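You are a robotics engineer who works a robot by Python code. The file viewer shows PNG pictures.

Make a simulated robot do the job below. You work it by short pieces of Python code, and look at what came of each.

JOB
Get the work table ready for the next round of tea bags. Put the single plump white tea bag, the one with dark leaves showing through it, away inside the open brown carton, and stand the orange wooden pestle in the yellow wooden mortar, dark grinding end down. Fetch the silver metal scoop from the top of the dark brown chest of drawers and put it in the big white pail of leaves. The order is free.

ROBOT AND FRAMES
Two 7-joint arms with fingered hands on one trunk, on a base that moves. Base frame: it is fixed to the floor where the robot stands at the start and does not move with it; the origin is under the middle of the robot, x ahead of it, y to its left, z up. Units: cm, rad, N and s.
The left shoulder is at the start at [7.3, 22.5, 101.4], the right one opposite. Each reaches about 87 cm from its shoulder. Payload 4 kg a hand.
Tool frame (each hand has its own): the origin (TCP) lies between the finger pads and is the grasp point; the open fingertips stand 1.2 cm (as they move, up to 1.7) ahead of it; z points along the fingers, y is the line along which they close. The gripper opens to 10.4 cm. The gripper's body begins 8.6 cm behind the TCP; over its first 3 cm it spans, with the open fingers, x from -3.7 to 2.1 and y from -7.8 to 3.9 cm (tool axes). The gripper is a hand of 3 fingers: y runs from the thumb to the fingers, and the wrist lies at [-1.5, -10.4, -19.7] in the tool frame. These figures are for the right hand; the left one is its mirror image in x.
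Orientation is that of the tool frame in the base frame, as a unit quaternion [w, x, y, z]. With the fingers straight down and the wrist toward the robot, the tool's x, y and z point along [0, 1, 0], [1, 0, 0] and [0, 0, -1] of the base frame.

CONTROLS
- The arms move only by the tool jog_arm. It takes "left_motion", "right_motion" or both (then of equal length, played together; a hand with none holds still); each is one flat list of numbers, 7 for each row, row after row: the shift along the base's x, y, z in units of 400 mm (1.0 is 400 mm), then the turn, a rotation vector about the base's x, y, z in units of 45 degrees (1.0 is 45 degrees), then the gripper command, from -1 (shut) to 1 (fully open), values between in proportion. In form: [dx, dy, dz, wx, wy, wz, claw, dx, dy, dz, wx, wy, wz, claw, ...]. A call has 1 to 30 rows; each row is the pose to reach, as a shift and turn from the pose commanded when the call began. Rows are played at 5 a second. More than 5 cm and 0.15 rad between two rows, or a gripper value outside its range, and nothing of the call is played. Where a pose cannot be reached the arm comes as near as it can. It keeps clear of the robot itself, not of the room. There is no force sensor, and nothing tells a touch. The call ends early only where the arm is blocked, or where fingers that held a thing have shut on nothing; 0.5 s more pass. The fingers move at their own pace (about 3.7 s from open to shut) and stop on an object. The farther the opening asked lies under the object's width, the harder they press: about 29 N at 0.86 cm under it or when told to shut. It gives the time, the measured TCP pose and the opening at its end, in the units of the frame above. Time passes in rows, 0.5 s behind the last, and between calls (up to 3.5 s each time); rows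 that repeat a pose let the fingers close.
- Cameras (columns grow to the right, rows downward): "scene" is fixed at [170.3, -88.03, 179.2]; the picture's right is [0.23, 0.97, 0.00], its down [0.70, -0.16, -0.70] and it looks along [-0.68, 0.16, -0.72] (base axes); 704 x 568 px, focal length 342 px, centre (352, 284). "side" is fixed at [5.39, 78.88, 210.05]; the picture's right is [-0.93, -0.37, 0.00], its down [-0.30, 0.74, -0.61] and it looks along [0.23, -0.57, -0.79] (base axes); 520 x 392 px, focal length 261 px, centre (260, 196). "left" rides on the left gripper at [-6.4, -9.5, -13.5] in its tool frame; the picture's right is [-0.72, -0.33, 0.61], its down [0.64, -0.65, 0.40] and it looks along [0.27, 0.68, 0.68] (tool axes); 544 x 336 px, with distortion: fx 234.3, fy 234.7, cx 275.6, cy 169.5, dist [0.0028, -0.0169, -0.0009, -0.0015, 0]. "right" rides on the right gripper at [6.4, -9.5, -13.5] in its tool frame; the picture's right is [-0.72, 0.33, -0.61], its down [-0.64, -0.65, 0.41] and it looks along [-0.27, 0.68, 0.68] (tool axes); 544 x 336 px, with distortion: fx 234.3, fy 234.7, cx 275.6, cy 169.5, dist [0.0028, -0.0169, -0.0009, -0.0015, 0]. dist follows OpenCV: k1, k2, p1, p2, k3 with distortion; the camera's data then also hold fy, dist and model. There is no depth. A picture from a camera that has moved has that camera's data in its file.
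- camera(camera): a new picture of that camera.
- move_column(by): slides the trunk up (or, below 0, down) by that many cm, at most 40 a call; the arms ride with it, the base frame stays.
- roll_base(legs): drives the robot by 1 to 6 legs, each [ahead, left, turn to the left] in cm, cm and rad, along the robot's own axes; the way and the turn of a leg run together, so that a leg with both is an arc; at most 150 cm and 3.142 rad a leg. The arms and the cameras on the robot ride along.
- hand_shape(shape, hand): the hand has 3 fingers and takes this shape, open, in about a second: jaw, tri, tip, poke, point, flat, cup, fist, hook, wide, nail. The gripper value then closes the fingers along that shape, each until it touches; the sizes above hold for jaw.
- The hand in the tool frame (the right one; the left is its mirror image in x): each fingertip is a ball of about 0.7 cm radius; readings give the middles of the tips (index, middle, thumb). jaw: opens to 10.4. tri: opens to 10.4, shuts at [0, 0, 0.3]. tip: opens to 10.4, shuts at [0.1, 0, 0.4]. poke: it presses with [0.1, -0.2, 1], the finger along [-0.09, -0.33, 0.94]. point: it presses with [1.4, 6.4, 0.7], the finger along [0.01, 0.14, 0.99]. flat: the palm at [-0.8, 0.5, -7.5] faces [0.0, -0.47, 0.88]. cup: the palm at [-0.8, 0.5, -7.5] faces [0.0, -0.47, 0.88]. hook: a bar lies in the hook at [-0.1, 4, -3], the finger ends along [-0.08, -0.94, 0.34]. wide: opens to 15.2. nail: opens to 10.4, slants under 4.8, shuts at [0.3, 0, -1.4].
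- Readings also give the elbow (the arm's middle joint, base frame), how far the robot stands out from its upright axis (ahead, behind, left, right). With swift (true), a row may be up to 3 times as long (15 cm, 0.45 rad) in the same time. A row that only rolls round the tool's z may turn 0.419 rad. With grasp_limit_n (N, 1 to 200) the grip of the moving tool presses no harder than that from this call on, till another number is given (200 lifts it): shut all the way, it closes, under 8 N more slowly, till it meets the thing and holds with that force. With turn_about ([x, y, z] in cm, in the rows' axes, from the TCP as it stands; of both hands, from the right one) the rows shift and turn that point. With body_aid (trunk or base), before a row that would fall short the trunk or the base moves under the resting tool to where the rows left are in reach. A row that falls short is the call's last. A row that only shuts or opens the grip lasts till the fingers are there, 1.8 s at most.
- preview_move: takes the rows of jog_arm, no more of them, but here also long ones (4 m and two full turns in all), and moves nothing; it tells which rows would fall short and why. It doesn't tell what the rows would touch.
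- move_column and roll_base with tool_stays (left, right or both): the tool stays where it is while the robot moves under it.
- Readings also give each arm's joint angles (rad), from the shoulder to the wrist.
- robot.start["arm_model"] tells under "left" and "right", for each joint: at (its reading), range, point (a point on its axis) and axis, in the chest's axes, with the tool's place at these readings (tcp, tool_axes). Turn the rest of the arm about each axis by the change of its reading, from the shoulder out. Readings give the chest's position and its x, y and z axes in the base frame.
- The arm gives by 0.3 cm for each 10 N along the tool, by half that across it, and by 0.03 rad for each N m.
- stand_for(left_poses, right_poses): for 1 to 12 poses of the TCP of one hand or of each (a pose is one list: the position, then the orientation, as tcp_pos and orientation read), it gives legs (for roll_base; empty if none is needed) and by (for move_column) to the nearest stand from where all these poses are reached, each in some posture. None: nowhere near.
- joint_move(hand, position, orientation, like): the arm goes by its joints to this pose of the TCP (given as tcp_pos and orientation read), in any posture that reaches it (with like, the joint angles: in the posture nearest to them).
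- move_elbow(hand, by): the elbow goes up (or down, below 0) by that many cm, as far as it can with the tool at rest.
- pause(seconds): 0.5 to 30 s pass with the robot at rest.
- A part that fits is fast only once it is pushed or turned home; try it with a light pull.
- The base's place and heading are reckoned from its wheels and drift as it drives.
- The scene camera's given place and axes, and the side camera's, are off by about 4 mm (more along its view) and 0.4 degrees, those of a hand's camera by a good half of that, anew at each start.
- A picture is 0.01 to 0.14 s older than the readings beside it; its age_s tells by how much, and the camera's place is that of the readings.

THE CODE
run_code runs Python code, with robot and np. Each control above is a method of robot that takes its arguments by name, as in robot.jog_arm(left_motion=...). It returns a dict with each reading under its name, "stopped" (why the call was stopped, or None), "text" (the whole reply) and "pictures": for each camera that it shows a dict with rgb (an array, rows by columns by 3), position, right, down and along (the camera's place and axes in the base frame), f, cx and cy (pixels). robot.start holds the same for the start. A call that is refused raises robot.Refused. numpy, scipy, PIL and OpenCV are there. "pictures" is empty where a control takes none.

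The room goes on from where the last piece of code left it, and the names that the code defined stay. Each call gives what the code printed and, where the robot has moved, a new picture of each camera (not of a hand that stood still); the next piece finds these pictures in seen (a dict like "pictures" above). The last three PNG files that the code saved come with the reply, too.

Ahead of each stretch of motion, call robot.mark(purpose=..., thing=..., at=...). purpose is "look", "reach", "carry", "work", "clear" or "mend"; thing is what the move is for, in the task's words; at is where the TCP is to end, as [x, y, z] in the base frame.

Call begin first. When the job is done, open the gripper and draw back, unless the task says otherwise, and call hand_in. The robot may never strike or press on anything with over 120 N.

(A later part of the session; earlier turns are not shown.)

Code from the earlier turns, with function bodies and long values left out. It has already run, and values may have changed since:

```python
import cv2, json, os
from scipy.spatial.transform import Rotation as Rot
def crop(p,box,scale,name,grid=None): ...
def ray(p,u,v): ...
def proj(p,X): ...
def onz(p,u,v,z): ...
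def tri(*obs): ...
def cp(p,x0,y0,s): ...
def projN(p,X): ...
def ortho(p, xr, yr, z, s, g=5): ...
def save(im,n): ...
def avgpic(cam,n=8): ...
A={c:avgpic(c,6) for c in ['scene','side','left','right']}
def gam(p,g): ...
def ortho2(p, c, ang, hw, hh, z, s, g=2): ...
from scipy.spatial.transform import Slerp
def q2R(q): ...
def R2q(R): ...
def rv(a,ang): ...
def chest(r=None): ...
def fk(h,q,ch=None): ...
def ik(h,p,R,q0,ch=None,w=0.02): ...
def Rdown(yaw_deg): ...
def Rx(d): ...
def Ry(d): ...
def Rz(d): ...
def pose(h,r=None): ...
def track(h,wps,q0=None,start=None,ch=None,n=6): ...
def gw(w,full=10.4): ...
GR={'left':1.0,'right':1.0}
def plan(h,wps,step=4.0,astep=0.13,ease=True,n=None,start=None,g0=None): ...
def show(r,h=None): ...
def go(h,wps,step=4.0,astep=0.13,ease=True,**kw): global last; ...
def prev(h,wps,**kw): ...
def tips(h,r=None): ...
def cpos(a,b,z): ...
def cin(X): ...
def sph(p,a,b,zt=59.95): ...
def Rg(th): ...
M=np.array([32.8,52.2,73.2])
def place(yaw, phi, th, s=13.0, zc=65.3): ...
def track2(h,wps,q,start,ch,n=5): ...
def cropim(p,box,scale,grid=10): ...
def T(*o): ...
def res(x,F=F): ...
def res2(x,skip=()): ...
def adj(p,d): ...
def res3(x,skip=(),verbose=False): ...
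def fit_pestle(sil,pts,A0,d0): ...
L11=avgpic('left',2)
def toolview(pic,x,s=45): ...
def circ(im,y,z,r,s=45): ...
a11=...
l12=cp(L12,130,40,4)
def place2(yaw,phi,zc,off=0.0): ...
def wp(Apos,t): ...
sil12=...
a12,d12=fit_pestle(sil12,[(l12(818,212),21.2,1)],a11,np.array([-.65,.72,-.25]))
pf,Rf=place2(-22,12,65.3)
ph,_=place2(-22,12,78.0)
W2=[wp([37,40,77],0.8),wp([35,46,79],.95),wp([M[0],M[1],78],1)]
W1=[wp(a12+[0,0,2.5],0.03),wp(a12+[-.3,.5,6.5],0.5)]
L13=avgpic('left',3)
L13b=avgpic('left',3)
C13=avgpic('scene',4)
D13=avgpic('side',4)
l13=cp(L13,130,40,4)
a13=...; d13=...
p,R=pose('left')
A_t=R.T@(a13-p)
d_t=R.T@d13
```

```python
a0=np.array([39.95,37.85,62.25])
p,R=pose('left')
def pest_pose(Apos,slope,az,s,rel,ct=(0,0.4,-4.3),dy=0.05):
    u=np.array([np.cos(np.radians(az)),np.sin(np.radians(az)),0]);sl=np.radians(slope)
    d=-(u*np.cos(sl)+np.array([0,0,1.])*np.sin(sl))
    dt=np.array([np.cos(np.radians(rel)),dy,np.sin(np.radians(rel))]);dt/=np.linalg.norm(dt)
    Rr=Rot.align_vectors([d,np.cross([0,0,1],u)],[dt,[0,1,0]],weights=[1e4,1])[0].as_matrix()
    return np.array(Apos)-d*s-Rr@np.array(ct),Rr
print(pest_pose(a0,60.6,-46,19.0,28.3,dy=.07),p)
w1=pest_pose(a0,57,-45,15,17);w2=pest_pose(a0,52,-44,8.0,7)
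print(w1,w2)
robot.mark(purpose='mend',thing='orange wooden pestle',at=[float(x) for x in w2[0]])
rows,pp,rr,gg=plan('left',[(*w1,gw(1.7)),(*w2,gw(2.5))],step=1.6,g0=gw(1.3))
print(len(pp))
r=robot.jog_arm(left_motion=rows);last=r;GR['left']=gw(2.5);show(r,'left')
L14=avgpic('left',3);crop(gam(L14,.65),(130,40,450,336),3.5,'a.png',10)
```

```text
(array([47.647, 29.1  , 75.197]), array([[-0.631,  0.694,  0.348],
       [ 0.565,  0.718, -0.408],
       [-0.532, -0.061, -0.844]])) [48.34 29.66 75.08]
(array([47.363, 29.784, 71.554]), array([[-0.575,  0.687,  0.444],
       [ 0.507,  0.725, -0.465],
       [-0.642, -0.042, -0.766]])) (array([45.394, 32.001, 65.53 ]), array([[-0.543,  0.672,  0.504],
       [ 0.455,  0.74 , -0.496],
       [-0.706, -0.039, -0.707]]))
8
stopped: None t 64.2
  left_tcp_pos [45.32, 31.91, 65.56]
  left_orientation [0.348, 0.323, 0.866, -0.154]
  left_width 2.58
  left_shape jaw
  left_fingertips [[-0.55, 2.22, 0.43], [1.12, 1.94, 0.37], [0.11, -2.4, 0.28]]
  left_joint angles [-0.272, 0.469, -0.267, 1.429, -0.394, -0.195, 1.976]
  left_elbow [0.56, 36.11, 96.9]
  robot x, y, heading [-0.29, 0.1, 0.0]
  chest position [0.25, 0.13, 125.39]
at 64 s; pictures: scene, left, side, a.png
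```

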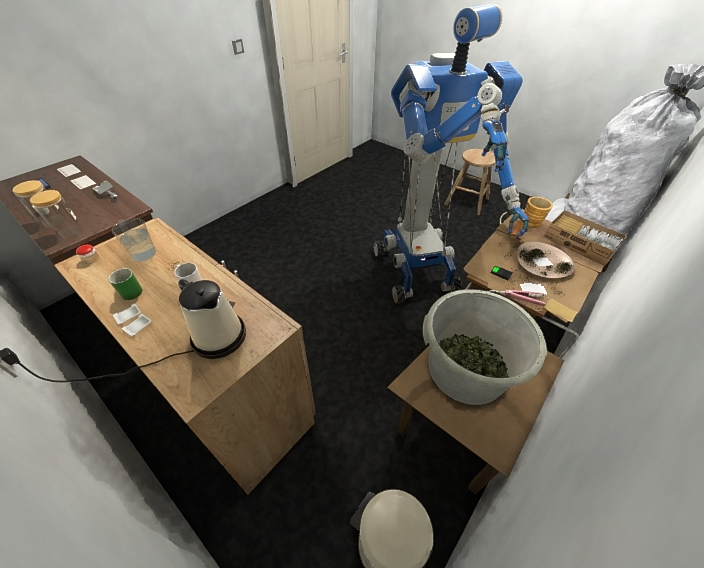

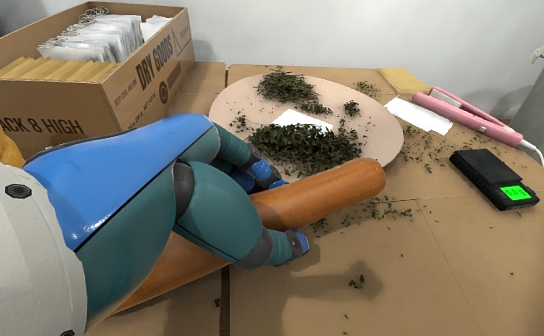

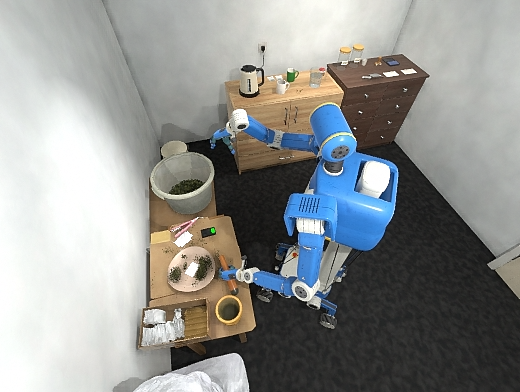

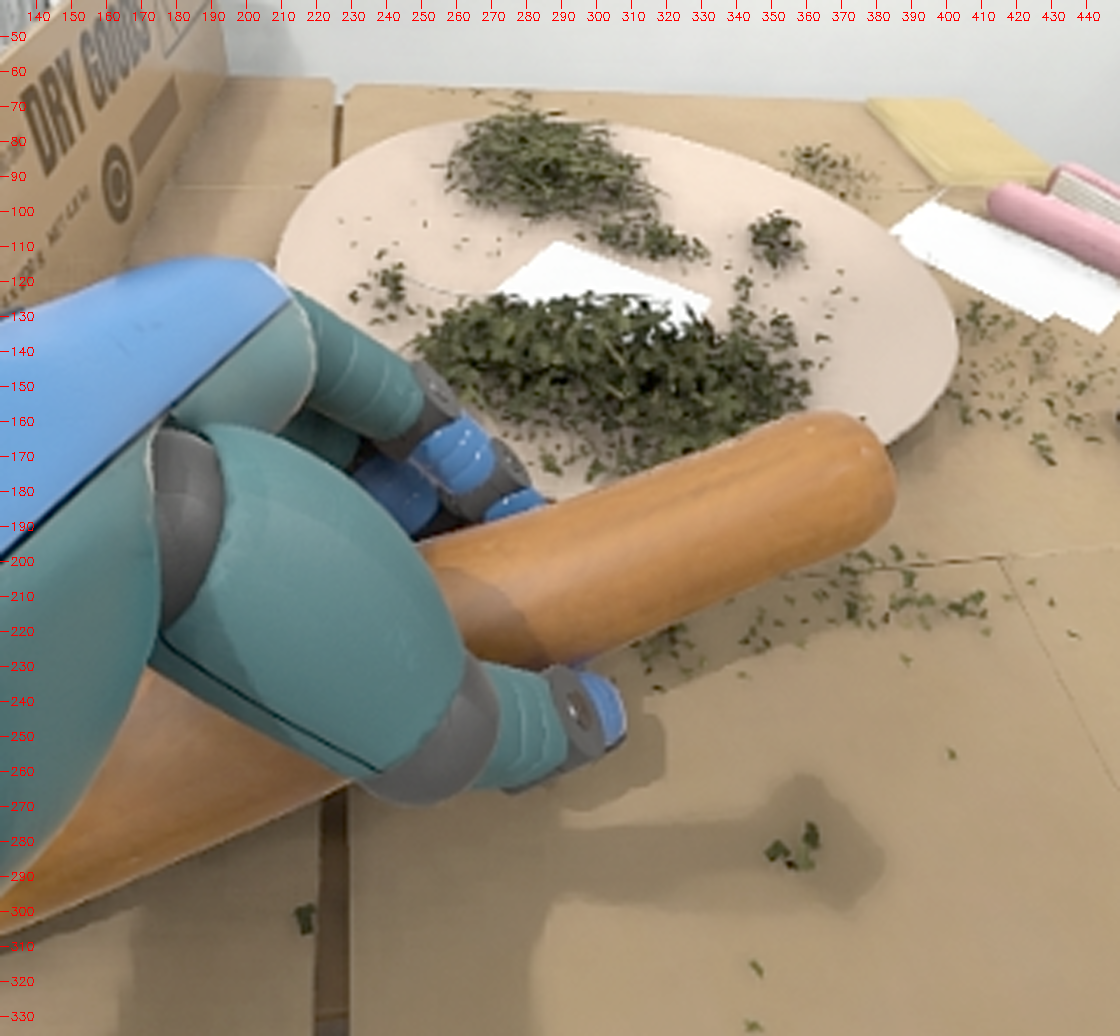

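```python
L14=avgpic('left',3);C14=avgpic('scene',4);D14=avgpic('side',4)
l14=cp(L14,130,40,3.5)
save(np.vstack([np.hstack([cropim(gam(c,.8),(495,190,560,255),9),cropim(gam(d,.8),(195,245,260,330),9)[:585]]) for c,d in ((C14,D14),(A['scene'],A['side']))]),'b.png')
crop(gam(L14,.65),(80,110,400,336),3.5,'a.png',10)
a14,d14=fit_pestle([l14(*q) for q in [(420,542),(560,502),(680,458),(770,425),(840,550),(720,600),(600,655),(345,785),(180,860),(5,933)]],[(l14(875,455),21.0,.5),((D14,235,292),0,.3)],np.array([36,41,62.3]),np.array([-.66,.7,-.3]))
p,R=pose('left');A_t=R.T@(a14-p);d_t=R.T@d14;print(a14,d14,A_t,d_t,A_t-d_t*A_t[0]/d_t[0],A_t[0]/d_t[0])
```

```text
[ 0.   -0.   -0.05 -0.02 -0.07 -0.04 -0.03 -0.07 -0.01  0.02 -0.01 -0.04 -0.08 -0.04  0.06  0.09 -0.01]
[35.952 40.881 61.944] [-0.685  0.655 -0.319] [11.742  0.573 -6.565] [ 0.897  0.043 -0.44 ] [ 0.     0.01  -0.799] 13.093753195442545
at 64 s; pictures: b.png, a.png
```

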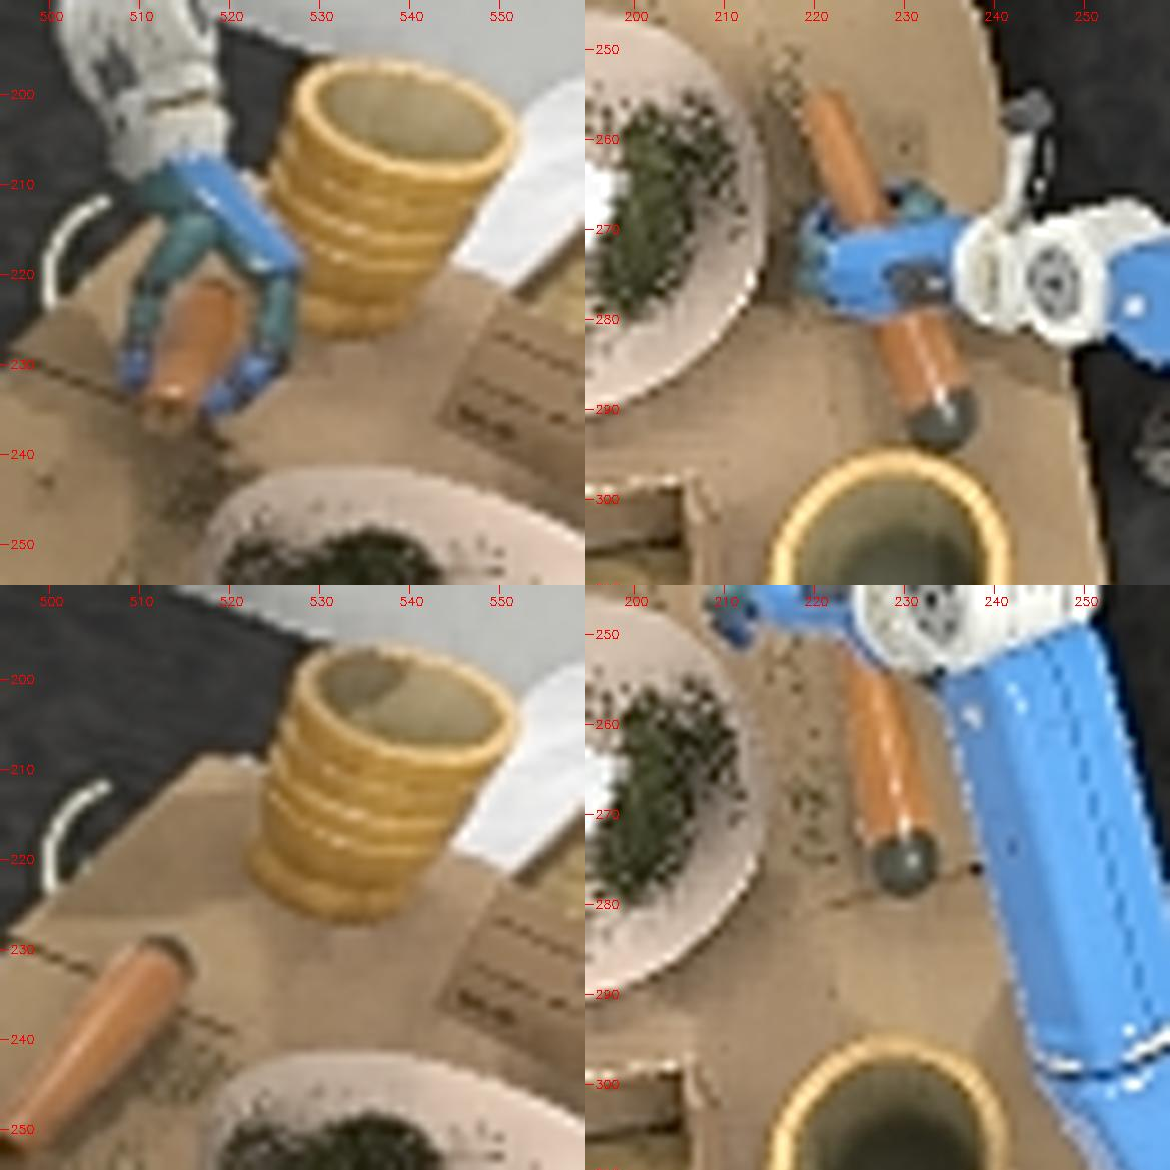

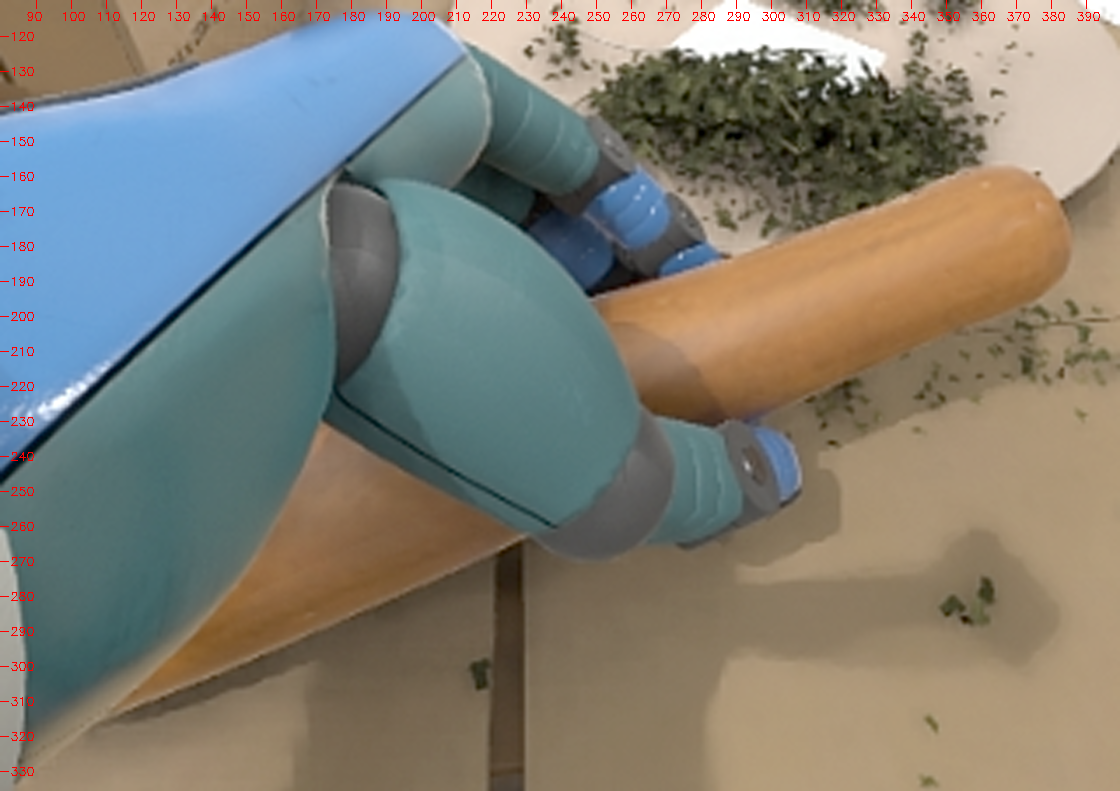

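```python
u=-d14[:2]/np.linalg.norm(d14[:2]);yaw=np.degrees(np.arctan2(-u[1],-u[0]))-90;print(yaw)
a0=np.array([35.95,40.8])
Rp=Rdown(yaw)
p1=np.r_[a0+u*12.9,61.65];p2=np.r_[a0+u*8.3,61.65]
robot.mark(purpose='mend',thing='orange wooden pestle',at=[float(x) for x in p2])
p,R=pose('left')
def rel(p0,R0,P_,R_,g): return [float(x) for x in list((np.array(P_)-p0)/40)+list(Rot.from_matrix(R_@R0.T).as_rotvec()/(np.pi/4))+[g]]
rows,pp,rr,gg=plan('left',[(p1,Rp@Ry(-12),gw(2.5))],step=1.2,astep=.12)
rows+=rel(p,R,p1,Rp@Ry(-12),gw(5.6))
for t in (.3,.7,1): rows+=rel(p,R,p1+(p2-p1)*t,Rp@Ry(-12*(1-t)),gw(6.0))
r=robot.jog_arm(left_motion=rows);last=r;GR['left']=gw(6.0);show(r,'left')
L15=avgpic('left',3);crop(gam(L15,.65),(130,60,450,336),3.5,'a.png',10)
```

```text
46.31070238522659
stopped: None t 67.7
  left_tcp_pos [41.86, 35.02, 61.78]
  left_orientation [0.002, 0.373, 0.928, -0.004]
  left_width 5.88
  left_shape jaw
  left_fingertips [[-0.57, 3.69, 0.46], [1.11, 3.75, 0.36], [-0.04, -3.85, 0.25]]
  left_joint angles [-0.051, 0.599, -0.59, 1.468, -0.218, -1.019, 1.616]
  left_elbow [7.96, 39.26, 97.93]
  robot x, y, heading [-0.29, 0.1, 0.0]
  chest position [0.26, 0.12, 125.38]
at 68 s; pictures: scene, left, side, a.png
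```

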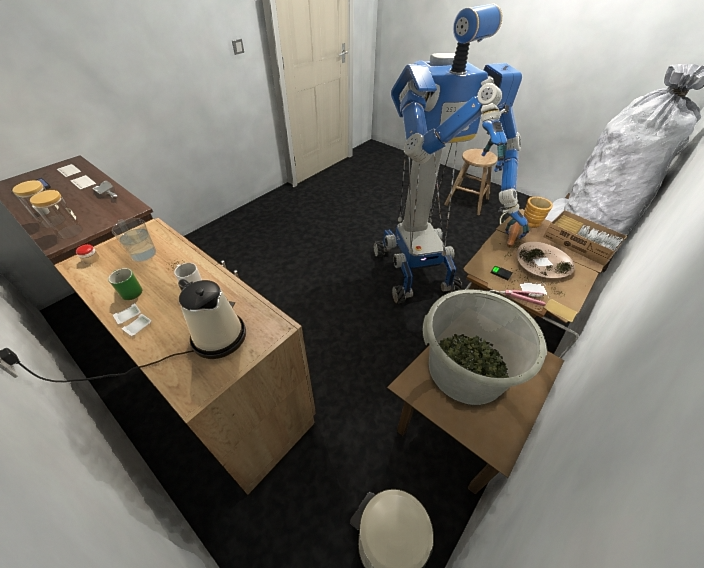

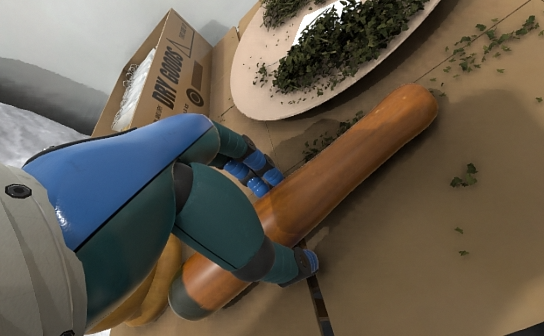

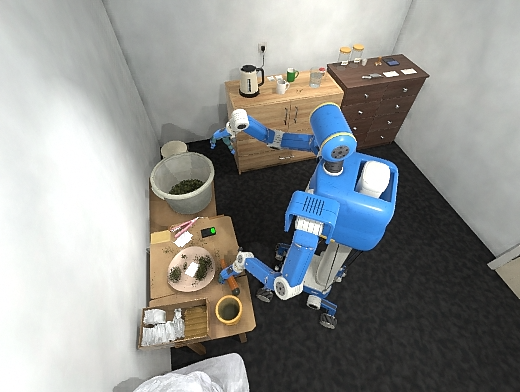

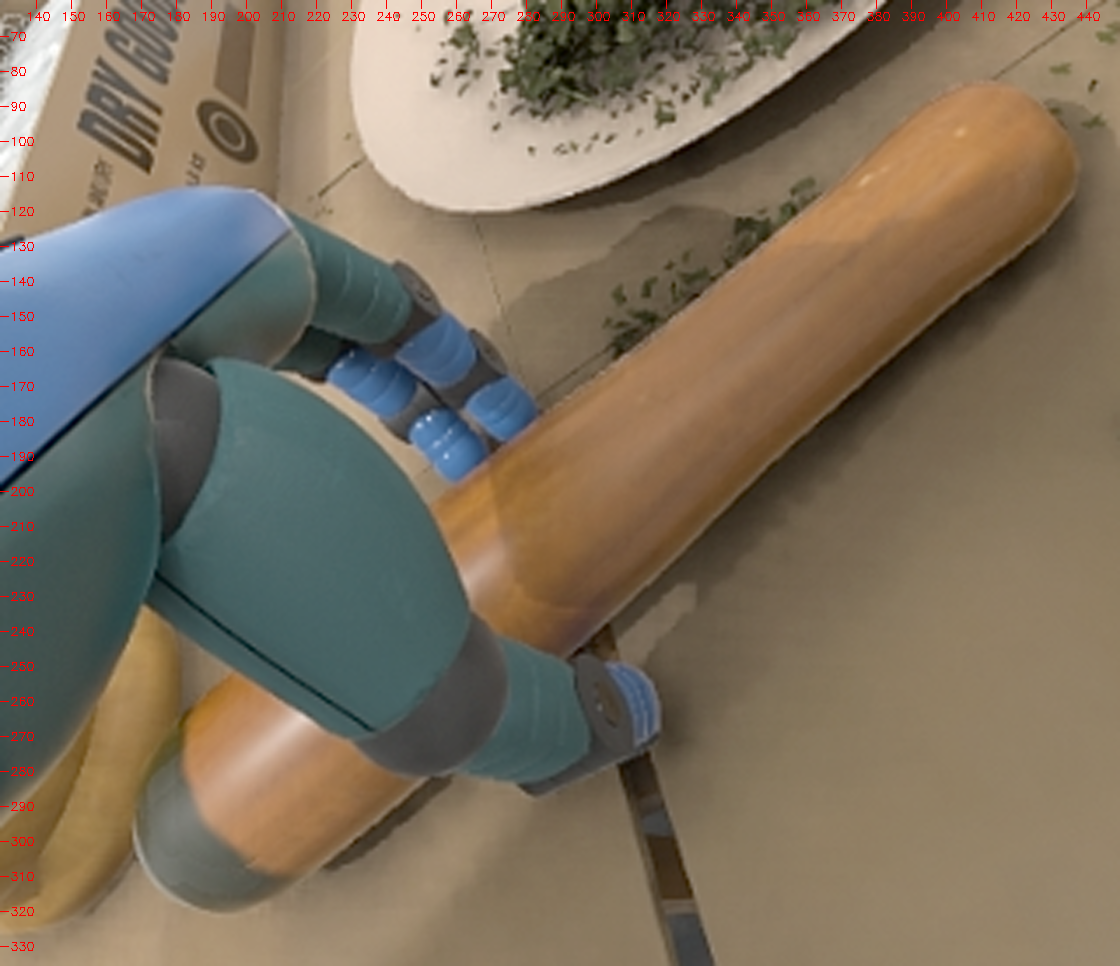

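```python
l15=cp(L15,130,60,3.5)
def inhand(a,d):
    global A_t,d_t
    p,R=pose('left');A_t=R.T@(a-p);d_t=R.T@d;print('A',a,'d',d,'tool',A_t,d_t,'cross',A_t-d_t*A_t[0]/d_t[0],'s',A_t[0]/d_t[0])
a15,d15=fit_pestle([l15(*q) for q in [(880,143),(760,245),(620,357),(450,490),(230,676),(140,790),(140,865),(215,912),(400,800),(600,622),(760,478),(900,350),(1010,260)]],[(l15(1052,112),21.0,.5)],a14,np.array([-.72,.69,.03]))
inhand(a15,d15)
L15b=avgpic('left',2);print(np.abs(L15b['rgb'].astype(int)-L15['rgb']).mean())
save(np.hstack([L15['rgb'],L15b['rgb']]),'a.png')
```

```text
[-0.   -0.01 -0.   -0.05 -0.05 -0.05 -0.06  0.09 -0.01 -0.04 -0.14 -0.04 -0.02  0.02 -0.07 -0.03 -0.06]
A [35.018 40.489 62.68 ] d [-0.755  0.655  0.025] tool [ 8.717 -0.793 -0.953] [ 0.998 -0.05  -0.031] cross [ 0.    -0.355 -0.68 ] s 8.732522058320479
3.6836229283380018
at 68 s; pictures: a.png
```

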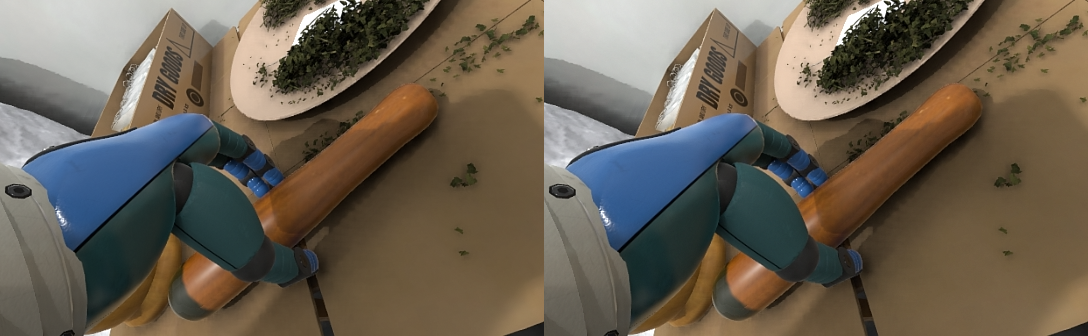

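```python
p,R=pose('left');p3=p+R[:,0]*0.55-R[:,1]*0.1+[0,0,-.1]
rows=rel(p,R,p3,R,gw(5.6))+rel(p,R,p3,R,-1)
r=robot.jog_arm(left_motion=rows,grasp_limit_n=28);last=r;GR['left']=-1;show(r,'left')
L16=avgpic('left',3);crop(gam(L16,.65),(100,0,450,336),3,'a.png',10)
```

```text
stopped: None t 69.8
  left_tcp_pos [41.44, 35.34, 61.49]
  left_orientation [0.001, 0.372, 0.928, 0.0]
  left_width 1.77
  left_shape jaw
  left_fingertips [[-0.57, 0.69, 0.08], [1.1, 1.02, -0.02], [-0.09, -0.46, -0.15]]
  left_joint angles [-0.063, 0.6, -0.588, 1.471, -0.23, -1.018, 1.623]
  left_elbow [7.46, 39.25, 98.12]
  robot x, y, heading [-0.29, 0.1, 0.0]
  chest position [0.27, 0.14, 125.38]
at 70 s; pictures: scene, left, side, a.png
```

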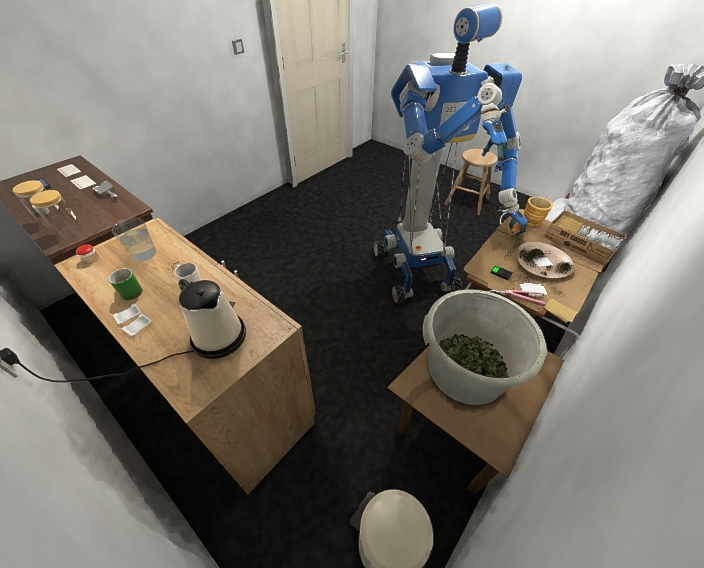

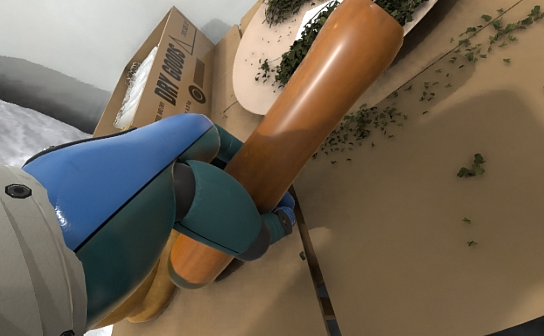

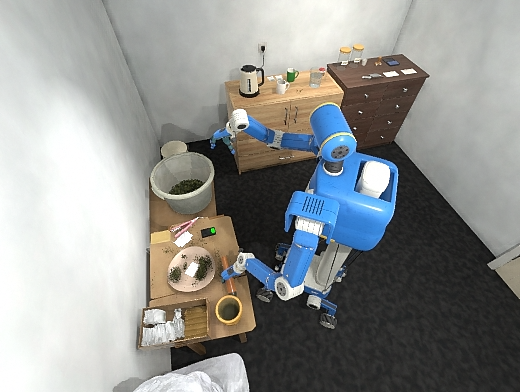

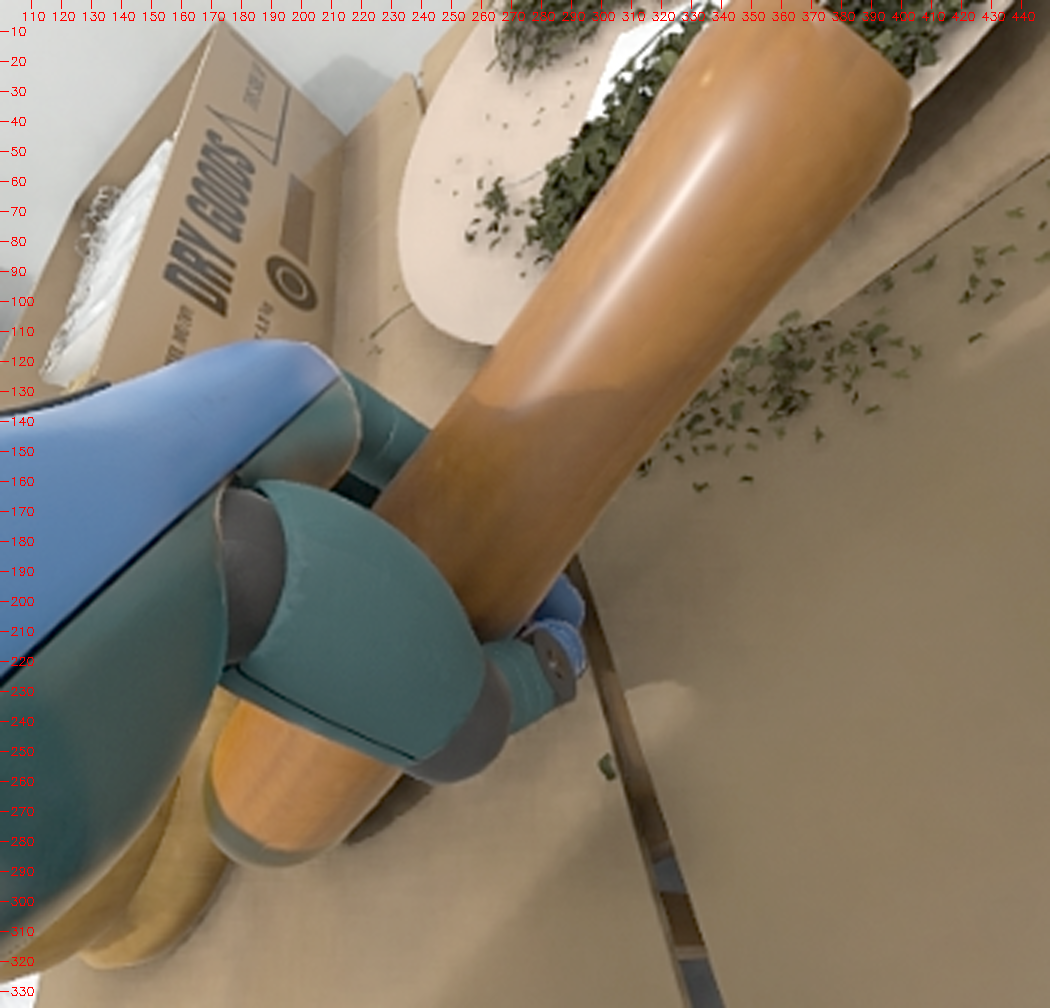

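```python
l16=cp(L16,100,0,3)
a16,d16=fit_pestle([l16(*q) for q in [(690,35),(620,160),(495,347),(378,503),(232,710),(204,790),(228,855),(290,865),(385,795),(560,572),(680,412),(800,268),(880,175)]],[(l16(845,25),21.2,.3)],a15,np.array([-.68,.62,-.38]))
inhand(a16,d16)
p,R=pose('left')
robot.mark(purpose='carry',thing='orange wooden pestle',at=[39.0,48.0,76.0])
r=go('left',[(p+[0,0,1.8]+R[:,0]*.7,R@Ry(11),-1),(p+[0,0,5]+R[:,0]*1.3,R@Ry(22),-1)],step=1.6,astep=.09)
L17=avgpic('left',3);crop(gam(L17,.65),(100,0,450,336),3,'a.png',10)
```

```text
[ 0.    0.06 -0.03 -0.04 -0.07  0.11 -0.05  0.05 -0.05  0.08 -0.04 -0.01  0.01 -0.    0.01 -0.01  0.  ]
A [35.904 42.835 62.313] d [-0.598  0.734 -0.323] tool [ 9.179  1.597 -0.839] [0.94  0.118 0.321] cross [ 0.     0.446 -3.975] s 9.76772099463298
6 rows
stopped: None t 71.6
  left_tcp_pos [40.55, 36.42, 66.57]
  left_orientation [-0.174, 0.369, 0.91, 0.07]
  left_width 0.67
  left_shape jaw
  left_fingertips [[-0.36, 0.43, 0.22], [1.09, 0.34, 0.08], [0.15, -0.27, -0.1]]
  left_joint angles [0.059, 0.6, -0.653, 1.548, -0.176, -1.487, 1.382]
  left_elbow [11.47, 39.16, 97.83]
  robot x, y, heading [-0.29, 0.1, 0.0]
  chest position [0.3, 0.14, 125.43]
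at 72 s; pictures: scene, left, side, a.png
```

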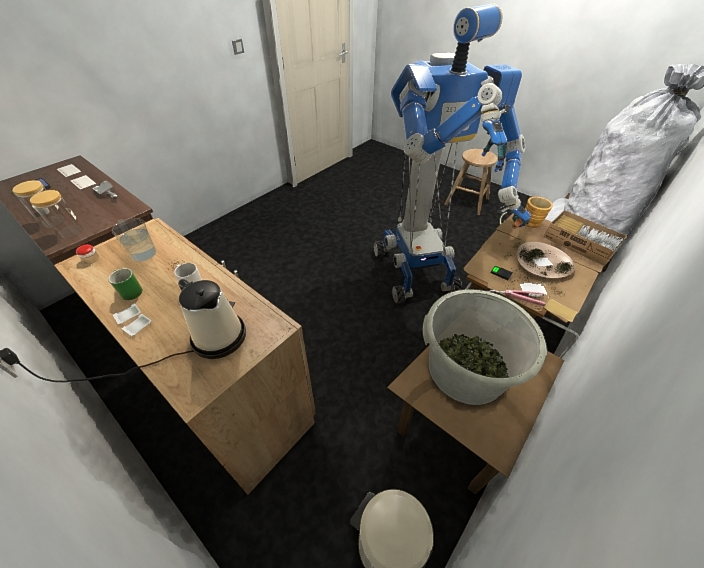

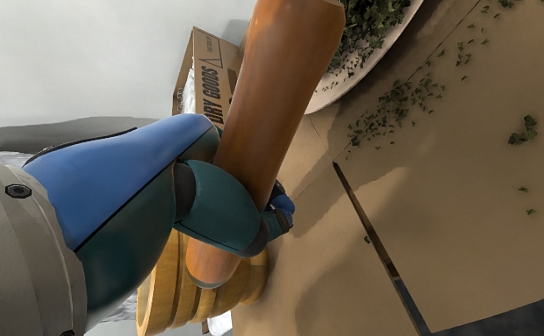

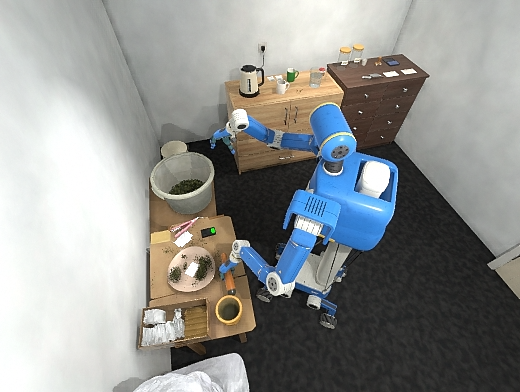

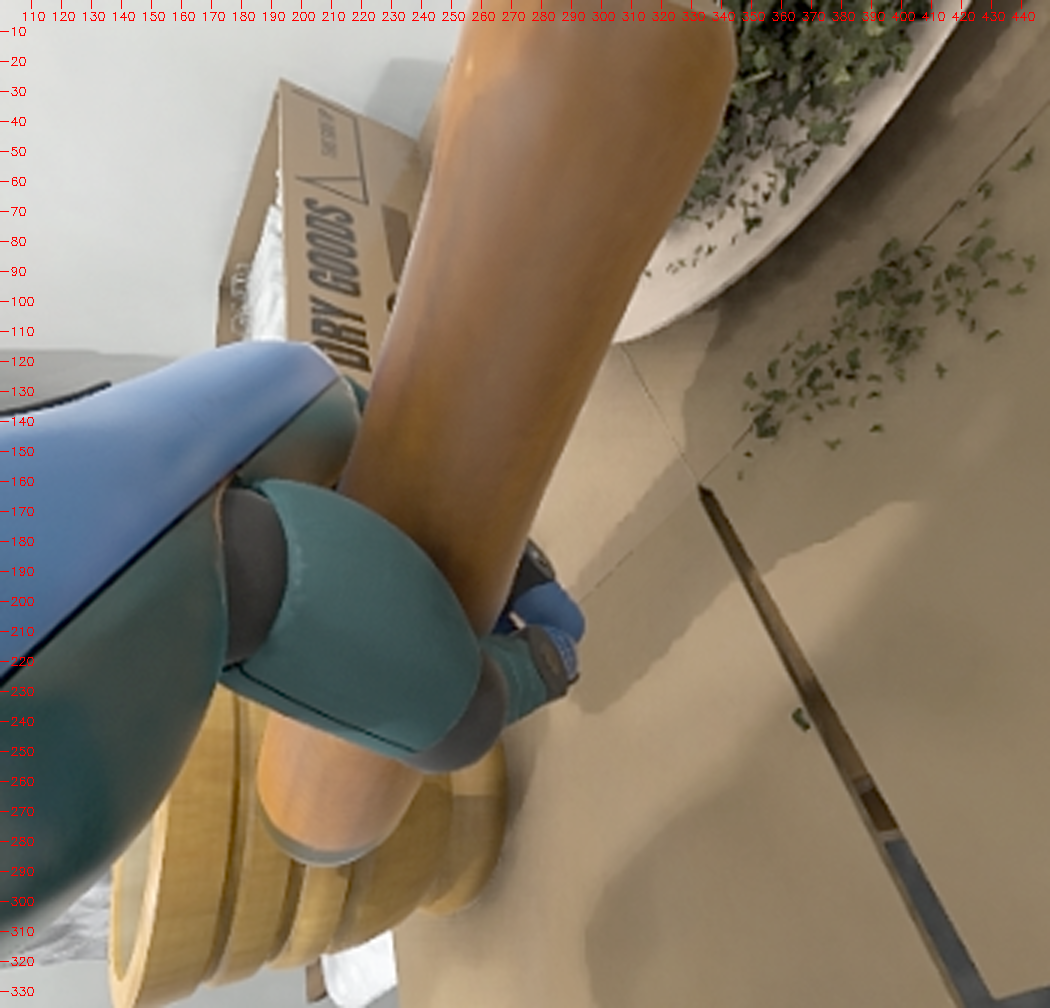

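```python
l17=cp(L17,100,0,3)
L17b=avgpic('left',3);C17=avgpic('scene',4);D17=avgpic('side',4)
a17,d17=fit_pestle([l17(*q) for q in [(455,45),(430,175),(388,335),(340,488),(268,720),(259,810),(290,857),(350,861),(410,782),(500,612),(560,455),(630,298),(710,160)]],[(l17(620,-25),21.2,.1)],a16+[0,0,5],np.array([-.6,.75,-.2]))
inhand(a17,d17);print(np.linalg.norm(a17[:2]-M[:2]))
save(np.hstack([cropim(gam(C17,.8),(495,190,560,255),9),cropim(gam(D17,.8),(195,255,260,330),9)[:585]]),'b.png')
save(np.hstack([L17['rgb'],L17b['rgb']]),'a.png')
```

```text
[ 0.    0.04 -0.01 -0.01 -0.05  0.01 -0.07  0.02  0.06 -0.14  0.05  0.   -0.05  0.04  0.   -0.02 -0.03]
A [35.389 44.143 69.02 ] d [-0.59   0.788 -0.176] tool [9.346 1.947 1.068] [0.839 0.155 0.522] cross [ 0.     0.224 -4.749] s 11.142253673991881
8.46286999093975
at 72 s; pictures: b.png, a.png
```

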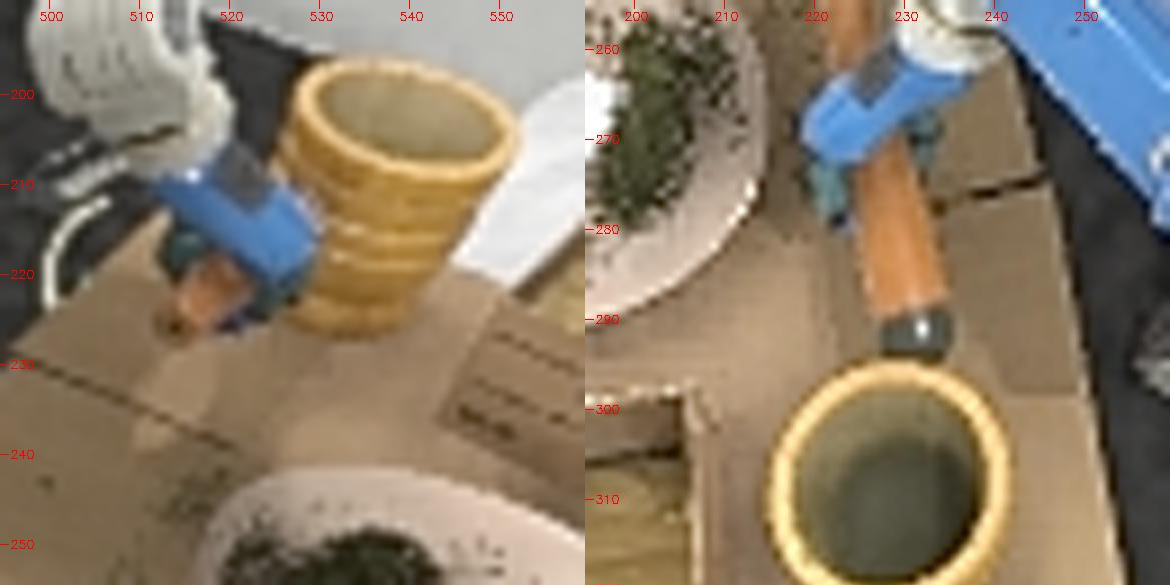

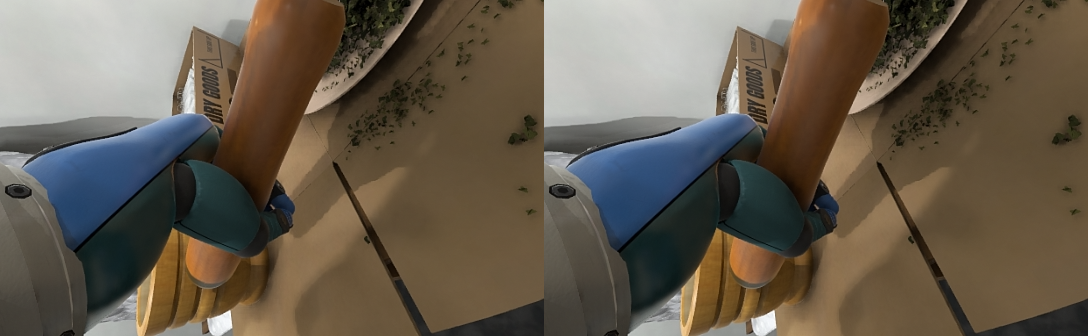

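```python
def overlay(pic,box,s,curves,g=.65):
    im=cropim(gam(pic,g),box,s).copy()
    for X,col in curves:
        u,v=projN(pic,np.array(X))
        for a,b in zip(u,v):
            if a>-1e3: cv2.circle(im,(int((a-box[0]+.5)*s),int((b-box[1]+.5)*s)),1,col,-1)
    return im
def ring(c,r,z,n=150):
    t=np.linspace(0,2*np.pi,n);return np.stack([c[0]+r*np.cos(t),c[1]+r*np.sin(t),np.full(n,z)],-1)
cv=[(ring(M,6.5,73.2),(255,0,0)),(ring(M,5.15,73.2),(0,0,255)),(ring(M,5.5,61),(255,0,0))]
save(np.hstack([overlay(L17,(120,210,280,336),5,cv),overlay(L11,(70,210,230,336),5,cv)]),'a.png')
save(np.hstack([overlay(D17,(205,270,255,330),12,cv+[(ring(a17,2.25,a17[2],40),(0,255,0))],.9),overlay(C17,(508,180,558,240),12,cv,.9)]),'b.png')
p,R=pose('left')
def ppose(Apos,slope,az,roll=0):
    u=np.array([np.cos(np.radians(az)),np.sin(np.radians(az)),0]);sl=np.radians(slope)
    d=-(u*np.cos(sl)+np.array([0,0,1.])*np.sin(sl))
    Rr=Rot.align_vectors([d,np.cross([0,0,1],u)],[d_t,[0,1,0]],weights=[1e4,1])[0].as_matrix()
    Rr=rv(d,np.radians(roll))@Rr
    return np.array(Apos)-Rr@A_t,Rr
print(ppose(a17,10.1,-53.2),p,R)
for az in (-60,-45,-30):
    u=np.array([np.cos(np.radians(az)),np.sin(np.radians(az)),0]);M0=np.r_[M[:2],0]
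    print(az);track('left',[ppose(a17+[.5,-1,3],0,-53),ppose(a17+[.8,-.5,8.5],0,(az-53)/2),ppose(M0+u*2.5+[0,0,77.3],3,az),ppose(M0+[0,0,74],35,az),ppose(M0+[0,0,69],62,az),ppose(M0+[0,0,66],78,az)])
```

```text
(array([40.454, 36.355, 66.576]), array([[-0.655,  0.7  , -0.284],
       [ 0.657,  0.714,  0.243],
       [ 0.373, -0.027, -0.927]])) [40.55 36.42 66.57] [[-0.667  0.696 -0.265]
 [ 0.648  0.718  0.256]
 [ 0.369 -0.001 -0.93 ]]
-60
[40.637 35.83  67.988] q [ 0.15  0.55 -0.7   1.47 -0.19 -1.66  1.29] err 0.00 marg 0.35 elbow [14. 37. 98.] wrist [40. 22. 86.]
[40.482 36.053 73.488] q [ 0.04  0.51 -0.52  1.69 -0.32 -1.72  1.05] err 0.00 marg 0.28 elbow [11. 37. 97.] wrist [39. 22. 91.]
[37.971 42.025 73.729] q [-0.11  0.67 -0.43  1.8  -0.23 -1.55  1.03] err 0.00 marg 0.31 elbow [ 6. 41. 99.] wrist [35. 29. 92.]
[36.991 43.722 75.686] q [-0.41  0.8  -0.09  1.94  0.26 -1.02  1.04] err 0.00 marg 0.53 elbow [ -2.  45. 104.] wrist [29. 40. 96.]
[36.094 45.276 74.787] q [-0.53  1.   -0.12  1.71  0.99 -0.36  0.79] err 0.00 marg 0.60 elbow [ -4.  49. 110.] wrist [23. 50. 92.]
[35.148 46.914 73.67 ] q [-0.5   0.75  0.1   1.43  1.91 -0.56 -0.22] err 0.00 marg 0.63 elbow [ -5.  44. 105.] wrist [20. 55. 88.]
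-45
[40.637 35.83  67.988] q [ 0.15  0.55 -0.7   1.47 -0.19 -1.66  1.29] err 0.00 marg 0.35 elbow [14. 37. 98.] wrist [40. 22. 86.]
[41.435 36.679 73.488] q [ 0.04  0.34 -0.32  1.6  -0.48 -1.72  0.96] err 0.00 marg 0.28 elbow [11. 32. 95.] wrist [42. 23. 91.]
[40.428 43.71  73.729] q [-0.02  0.42 -0.19  1.62 -0.37 -1.63  0.95] err 0.00 marg 0.30 elbow [ 9. 35. 96.] wrist [41. 31. 92.]
[39.042 45.096 75.686] q [-0.3   0.45  0.12  1.88  0.07 -1.22  0.94] err 0.00 marg 0.43 elbow [-0. 37. 98.] wrist [32. 40. 96.]
[37.773 46.364 74.787] q [-0.48  0.5   0.25  1.76  0.66 -0.72  0.77] err 0.00 marg 0.63 elbow [ -6.  38. 100.] wrist [24. 47. 92.]
[36.436 47.702 73.67 ] q [-0.51  0.54  0.25  1.54  1.41 -0.49  0.23] err 0.00 marg 0.63 elbow [ -7.  39. 101.] wrist [20. 52. 88.]
-30
[40.637 35.83  67.988] q [ 0.15  0.55 -0.7   1.47 -0.19 -1.66  1.29] err 0.00 marg 0.35 elbow [14. 37. 98.] wrist [40. 22. 86.]
[42.3   37.423 73.488] q [ 0.08  0.21 -0.16  1.51 -0.59 -1.72  0.93] err 0.00 marg 0.27 elbow [13. 29. 94.] wrist [44. 24. 91.]
[42.365 45.974 73.729] q [ 0.13  0.28  0.03  1.41 -0.5  -1.67  0.96] err 0.00 marg 0.30 elbow [14. 31. 95.] wrist [46. 33. 92.]
[40.668 46.953 75.686] q [-0.17  0.25  0.27  1.8  -0.13 -1.34  0.96] err 0.00 marg 0.38 elbow [ 4. 31. 95.] wrist [35. 40. 96.]
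[39.114 47.851 74.787] q [-0.37  0.23  0.42  1.79  0.36 -0.86  0.88] err 0.00 marg 0.62 elbow [-3. 31. 96.] wrist [26. 45. 92.]
[37.477 48.796 73.67 ] q [-0.48  0.33  0.37  1.63  0.9  -0.5   0.66] err 0.00 marg 0.64 elbow [-6. 33. 98.] wrist [20. 49. 88.]
at 72 s; pictures: a.png, b.png
```

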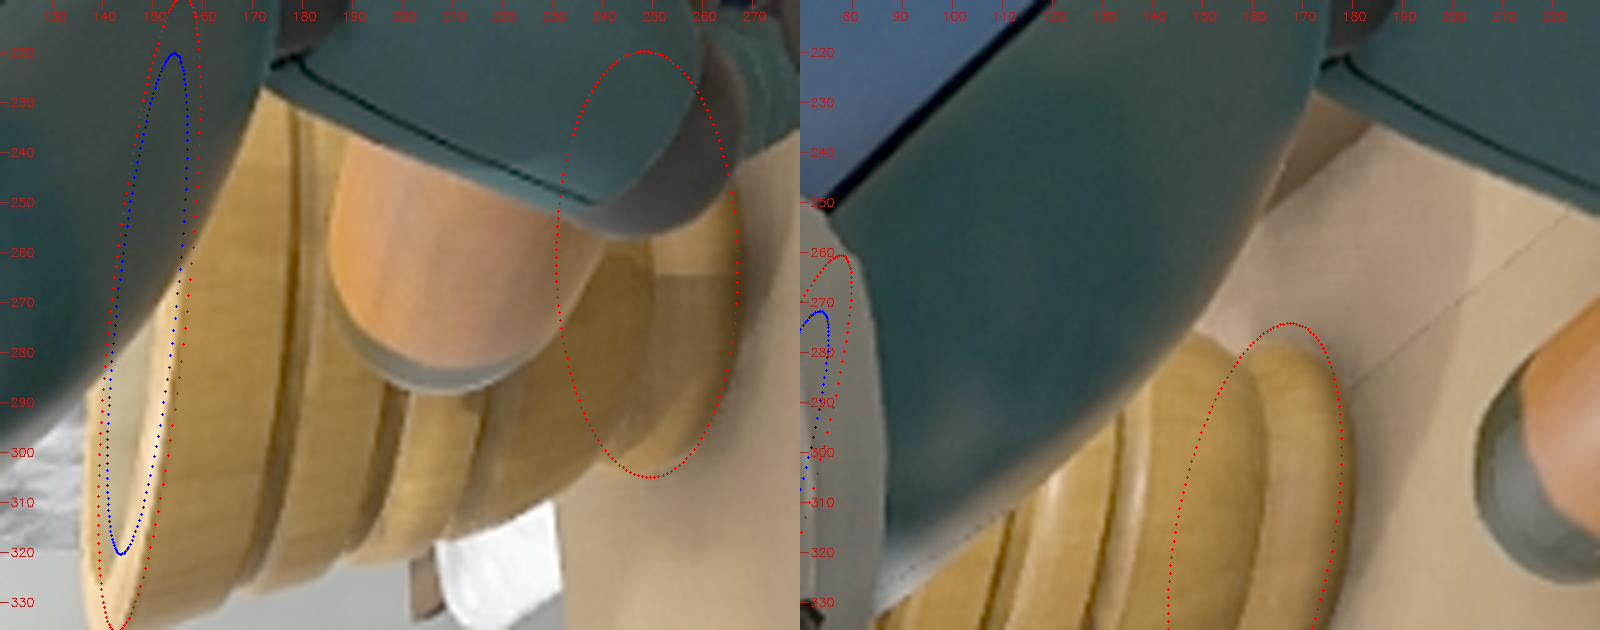

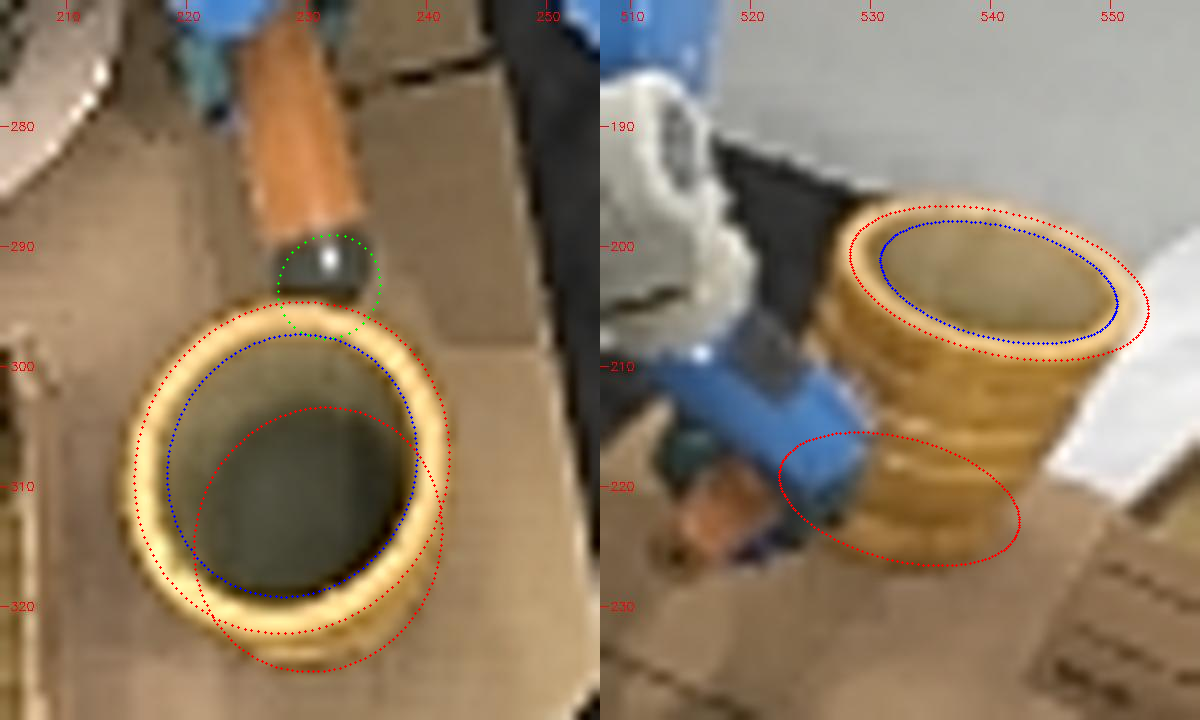

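```python
W=[(*ppose(a17+[.8,-1.4,2.5],1,-53),-1),(*ppose(a17+[1.0,-1.2,9.0],-1,-51),-1)]
prev('left',W,step=2,astep=.07)
r=go('left',W,step=2,astep=.07)
L18=avgpic('left',3);crop(gam(L18,.65),(100,0,450,336),3,'a.png',10)
```

```text
7 rows
every row is in reach
left fingertips at the last pose, as now bent (base frame): [[41.7, 35.8, 73.4], [40.8, 36.5, 74.4], [41.0, 35.5, 74.0]]
7 rows
stopped: None t 74.2
  left_tcp_pos [41.21, 35.62, 73.86]
  left_orientation [-0.265, 0.343, 0.895, 0.102]
  left_width 0.34
  left_shape jaw
  left_fingertips [[-0.6, 0.27, 0.2], [1.11, 0.24, 0.0], [0.08, -0.28, -0.07]]
  left_joint angles [0.169, 0.593, -0.658, 1.646, -0.157, -1.843, 1.23]
  left_elbow [14.96, 38.69, 98.84]
  robot x, y, heading [-0.29, 0.1, 0.0]
  chest position [0.38, 0.09, 125.34]
at 74 s; pictures: scene, left, side, a.png
```

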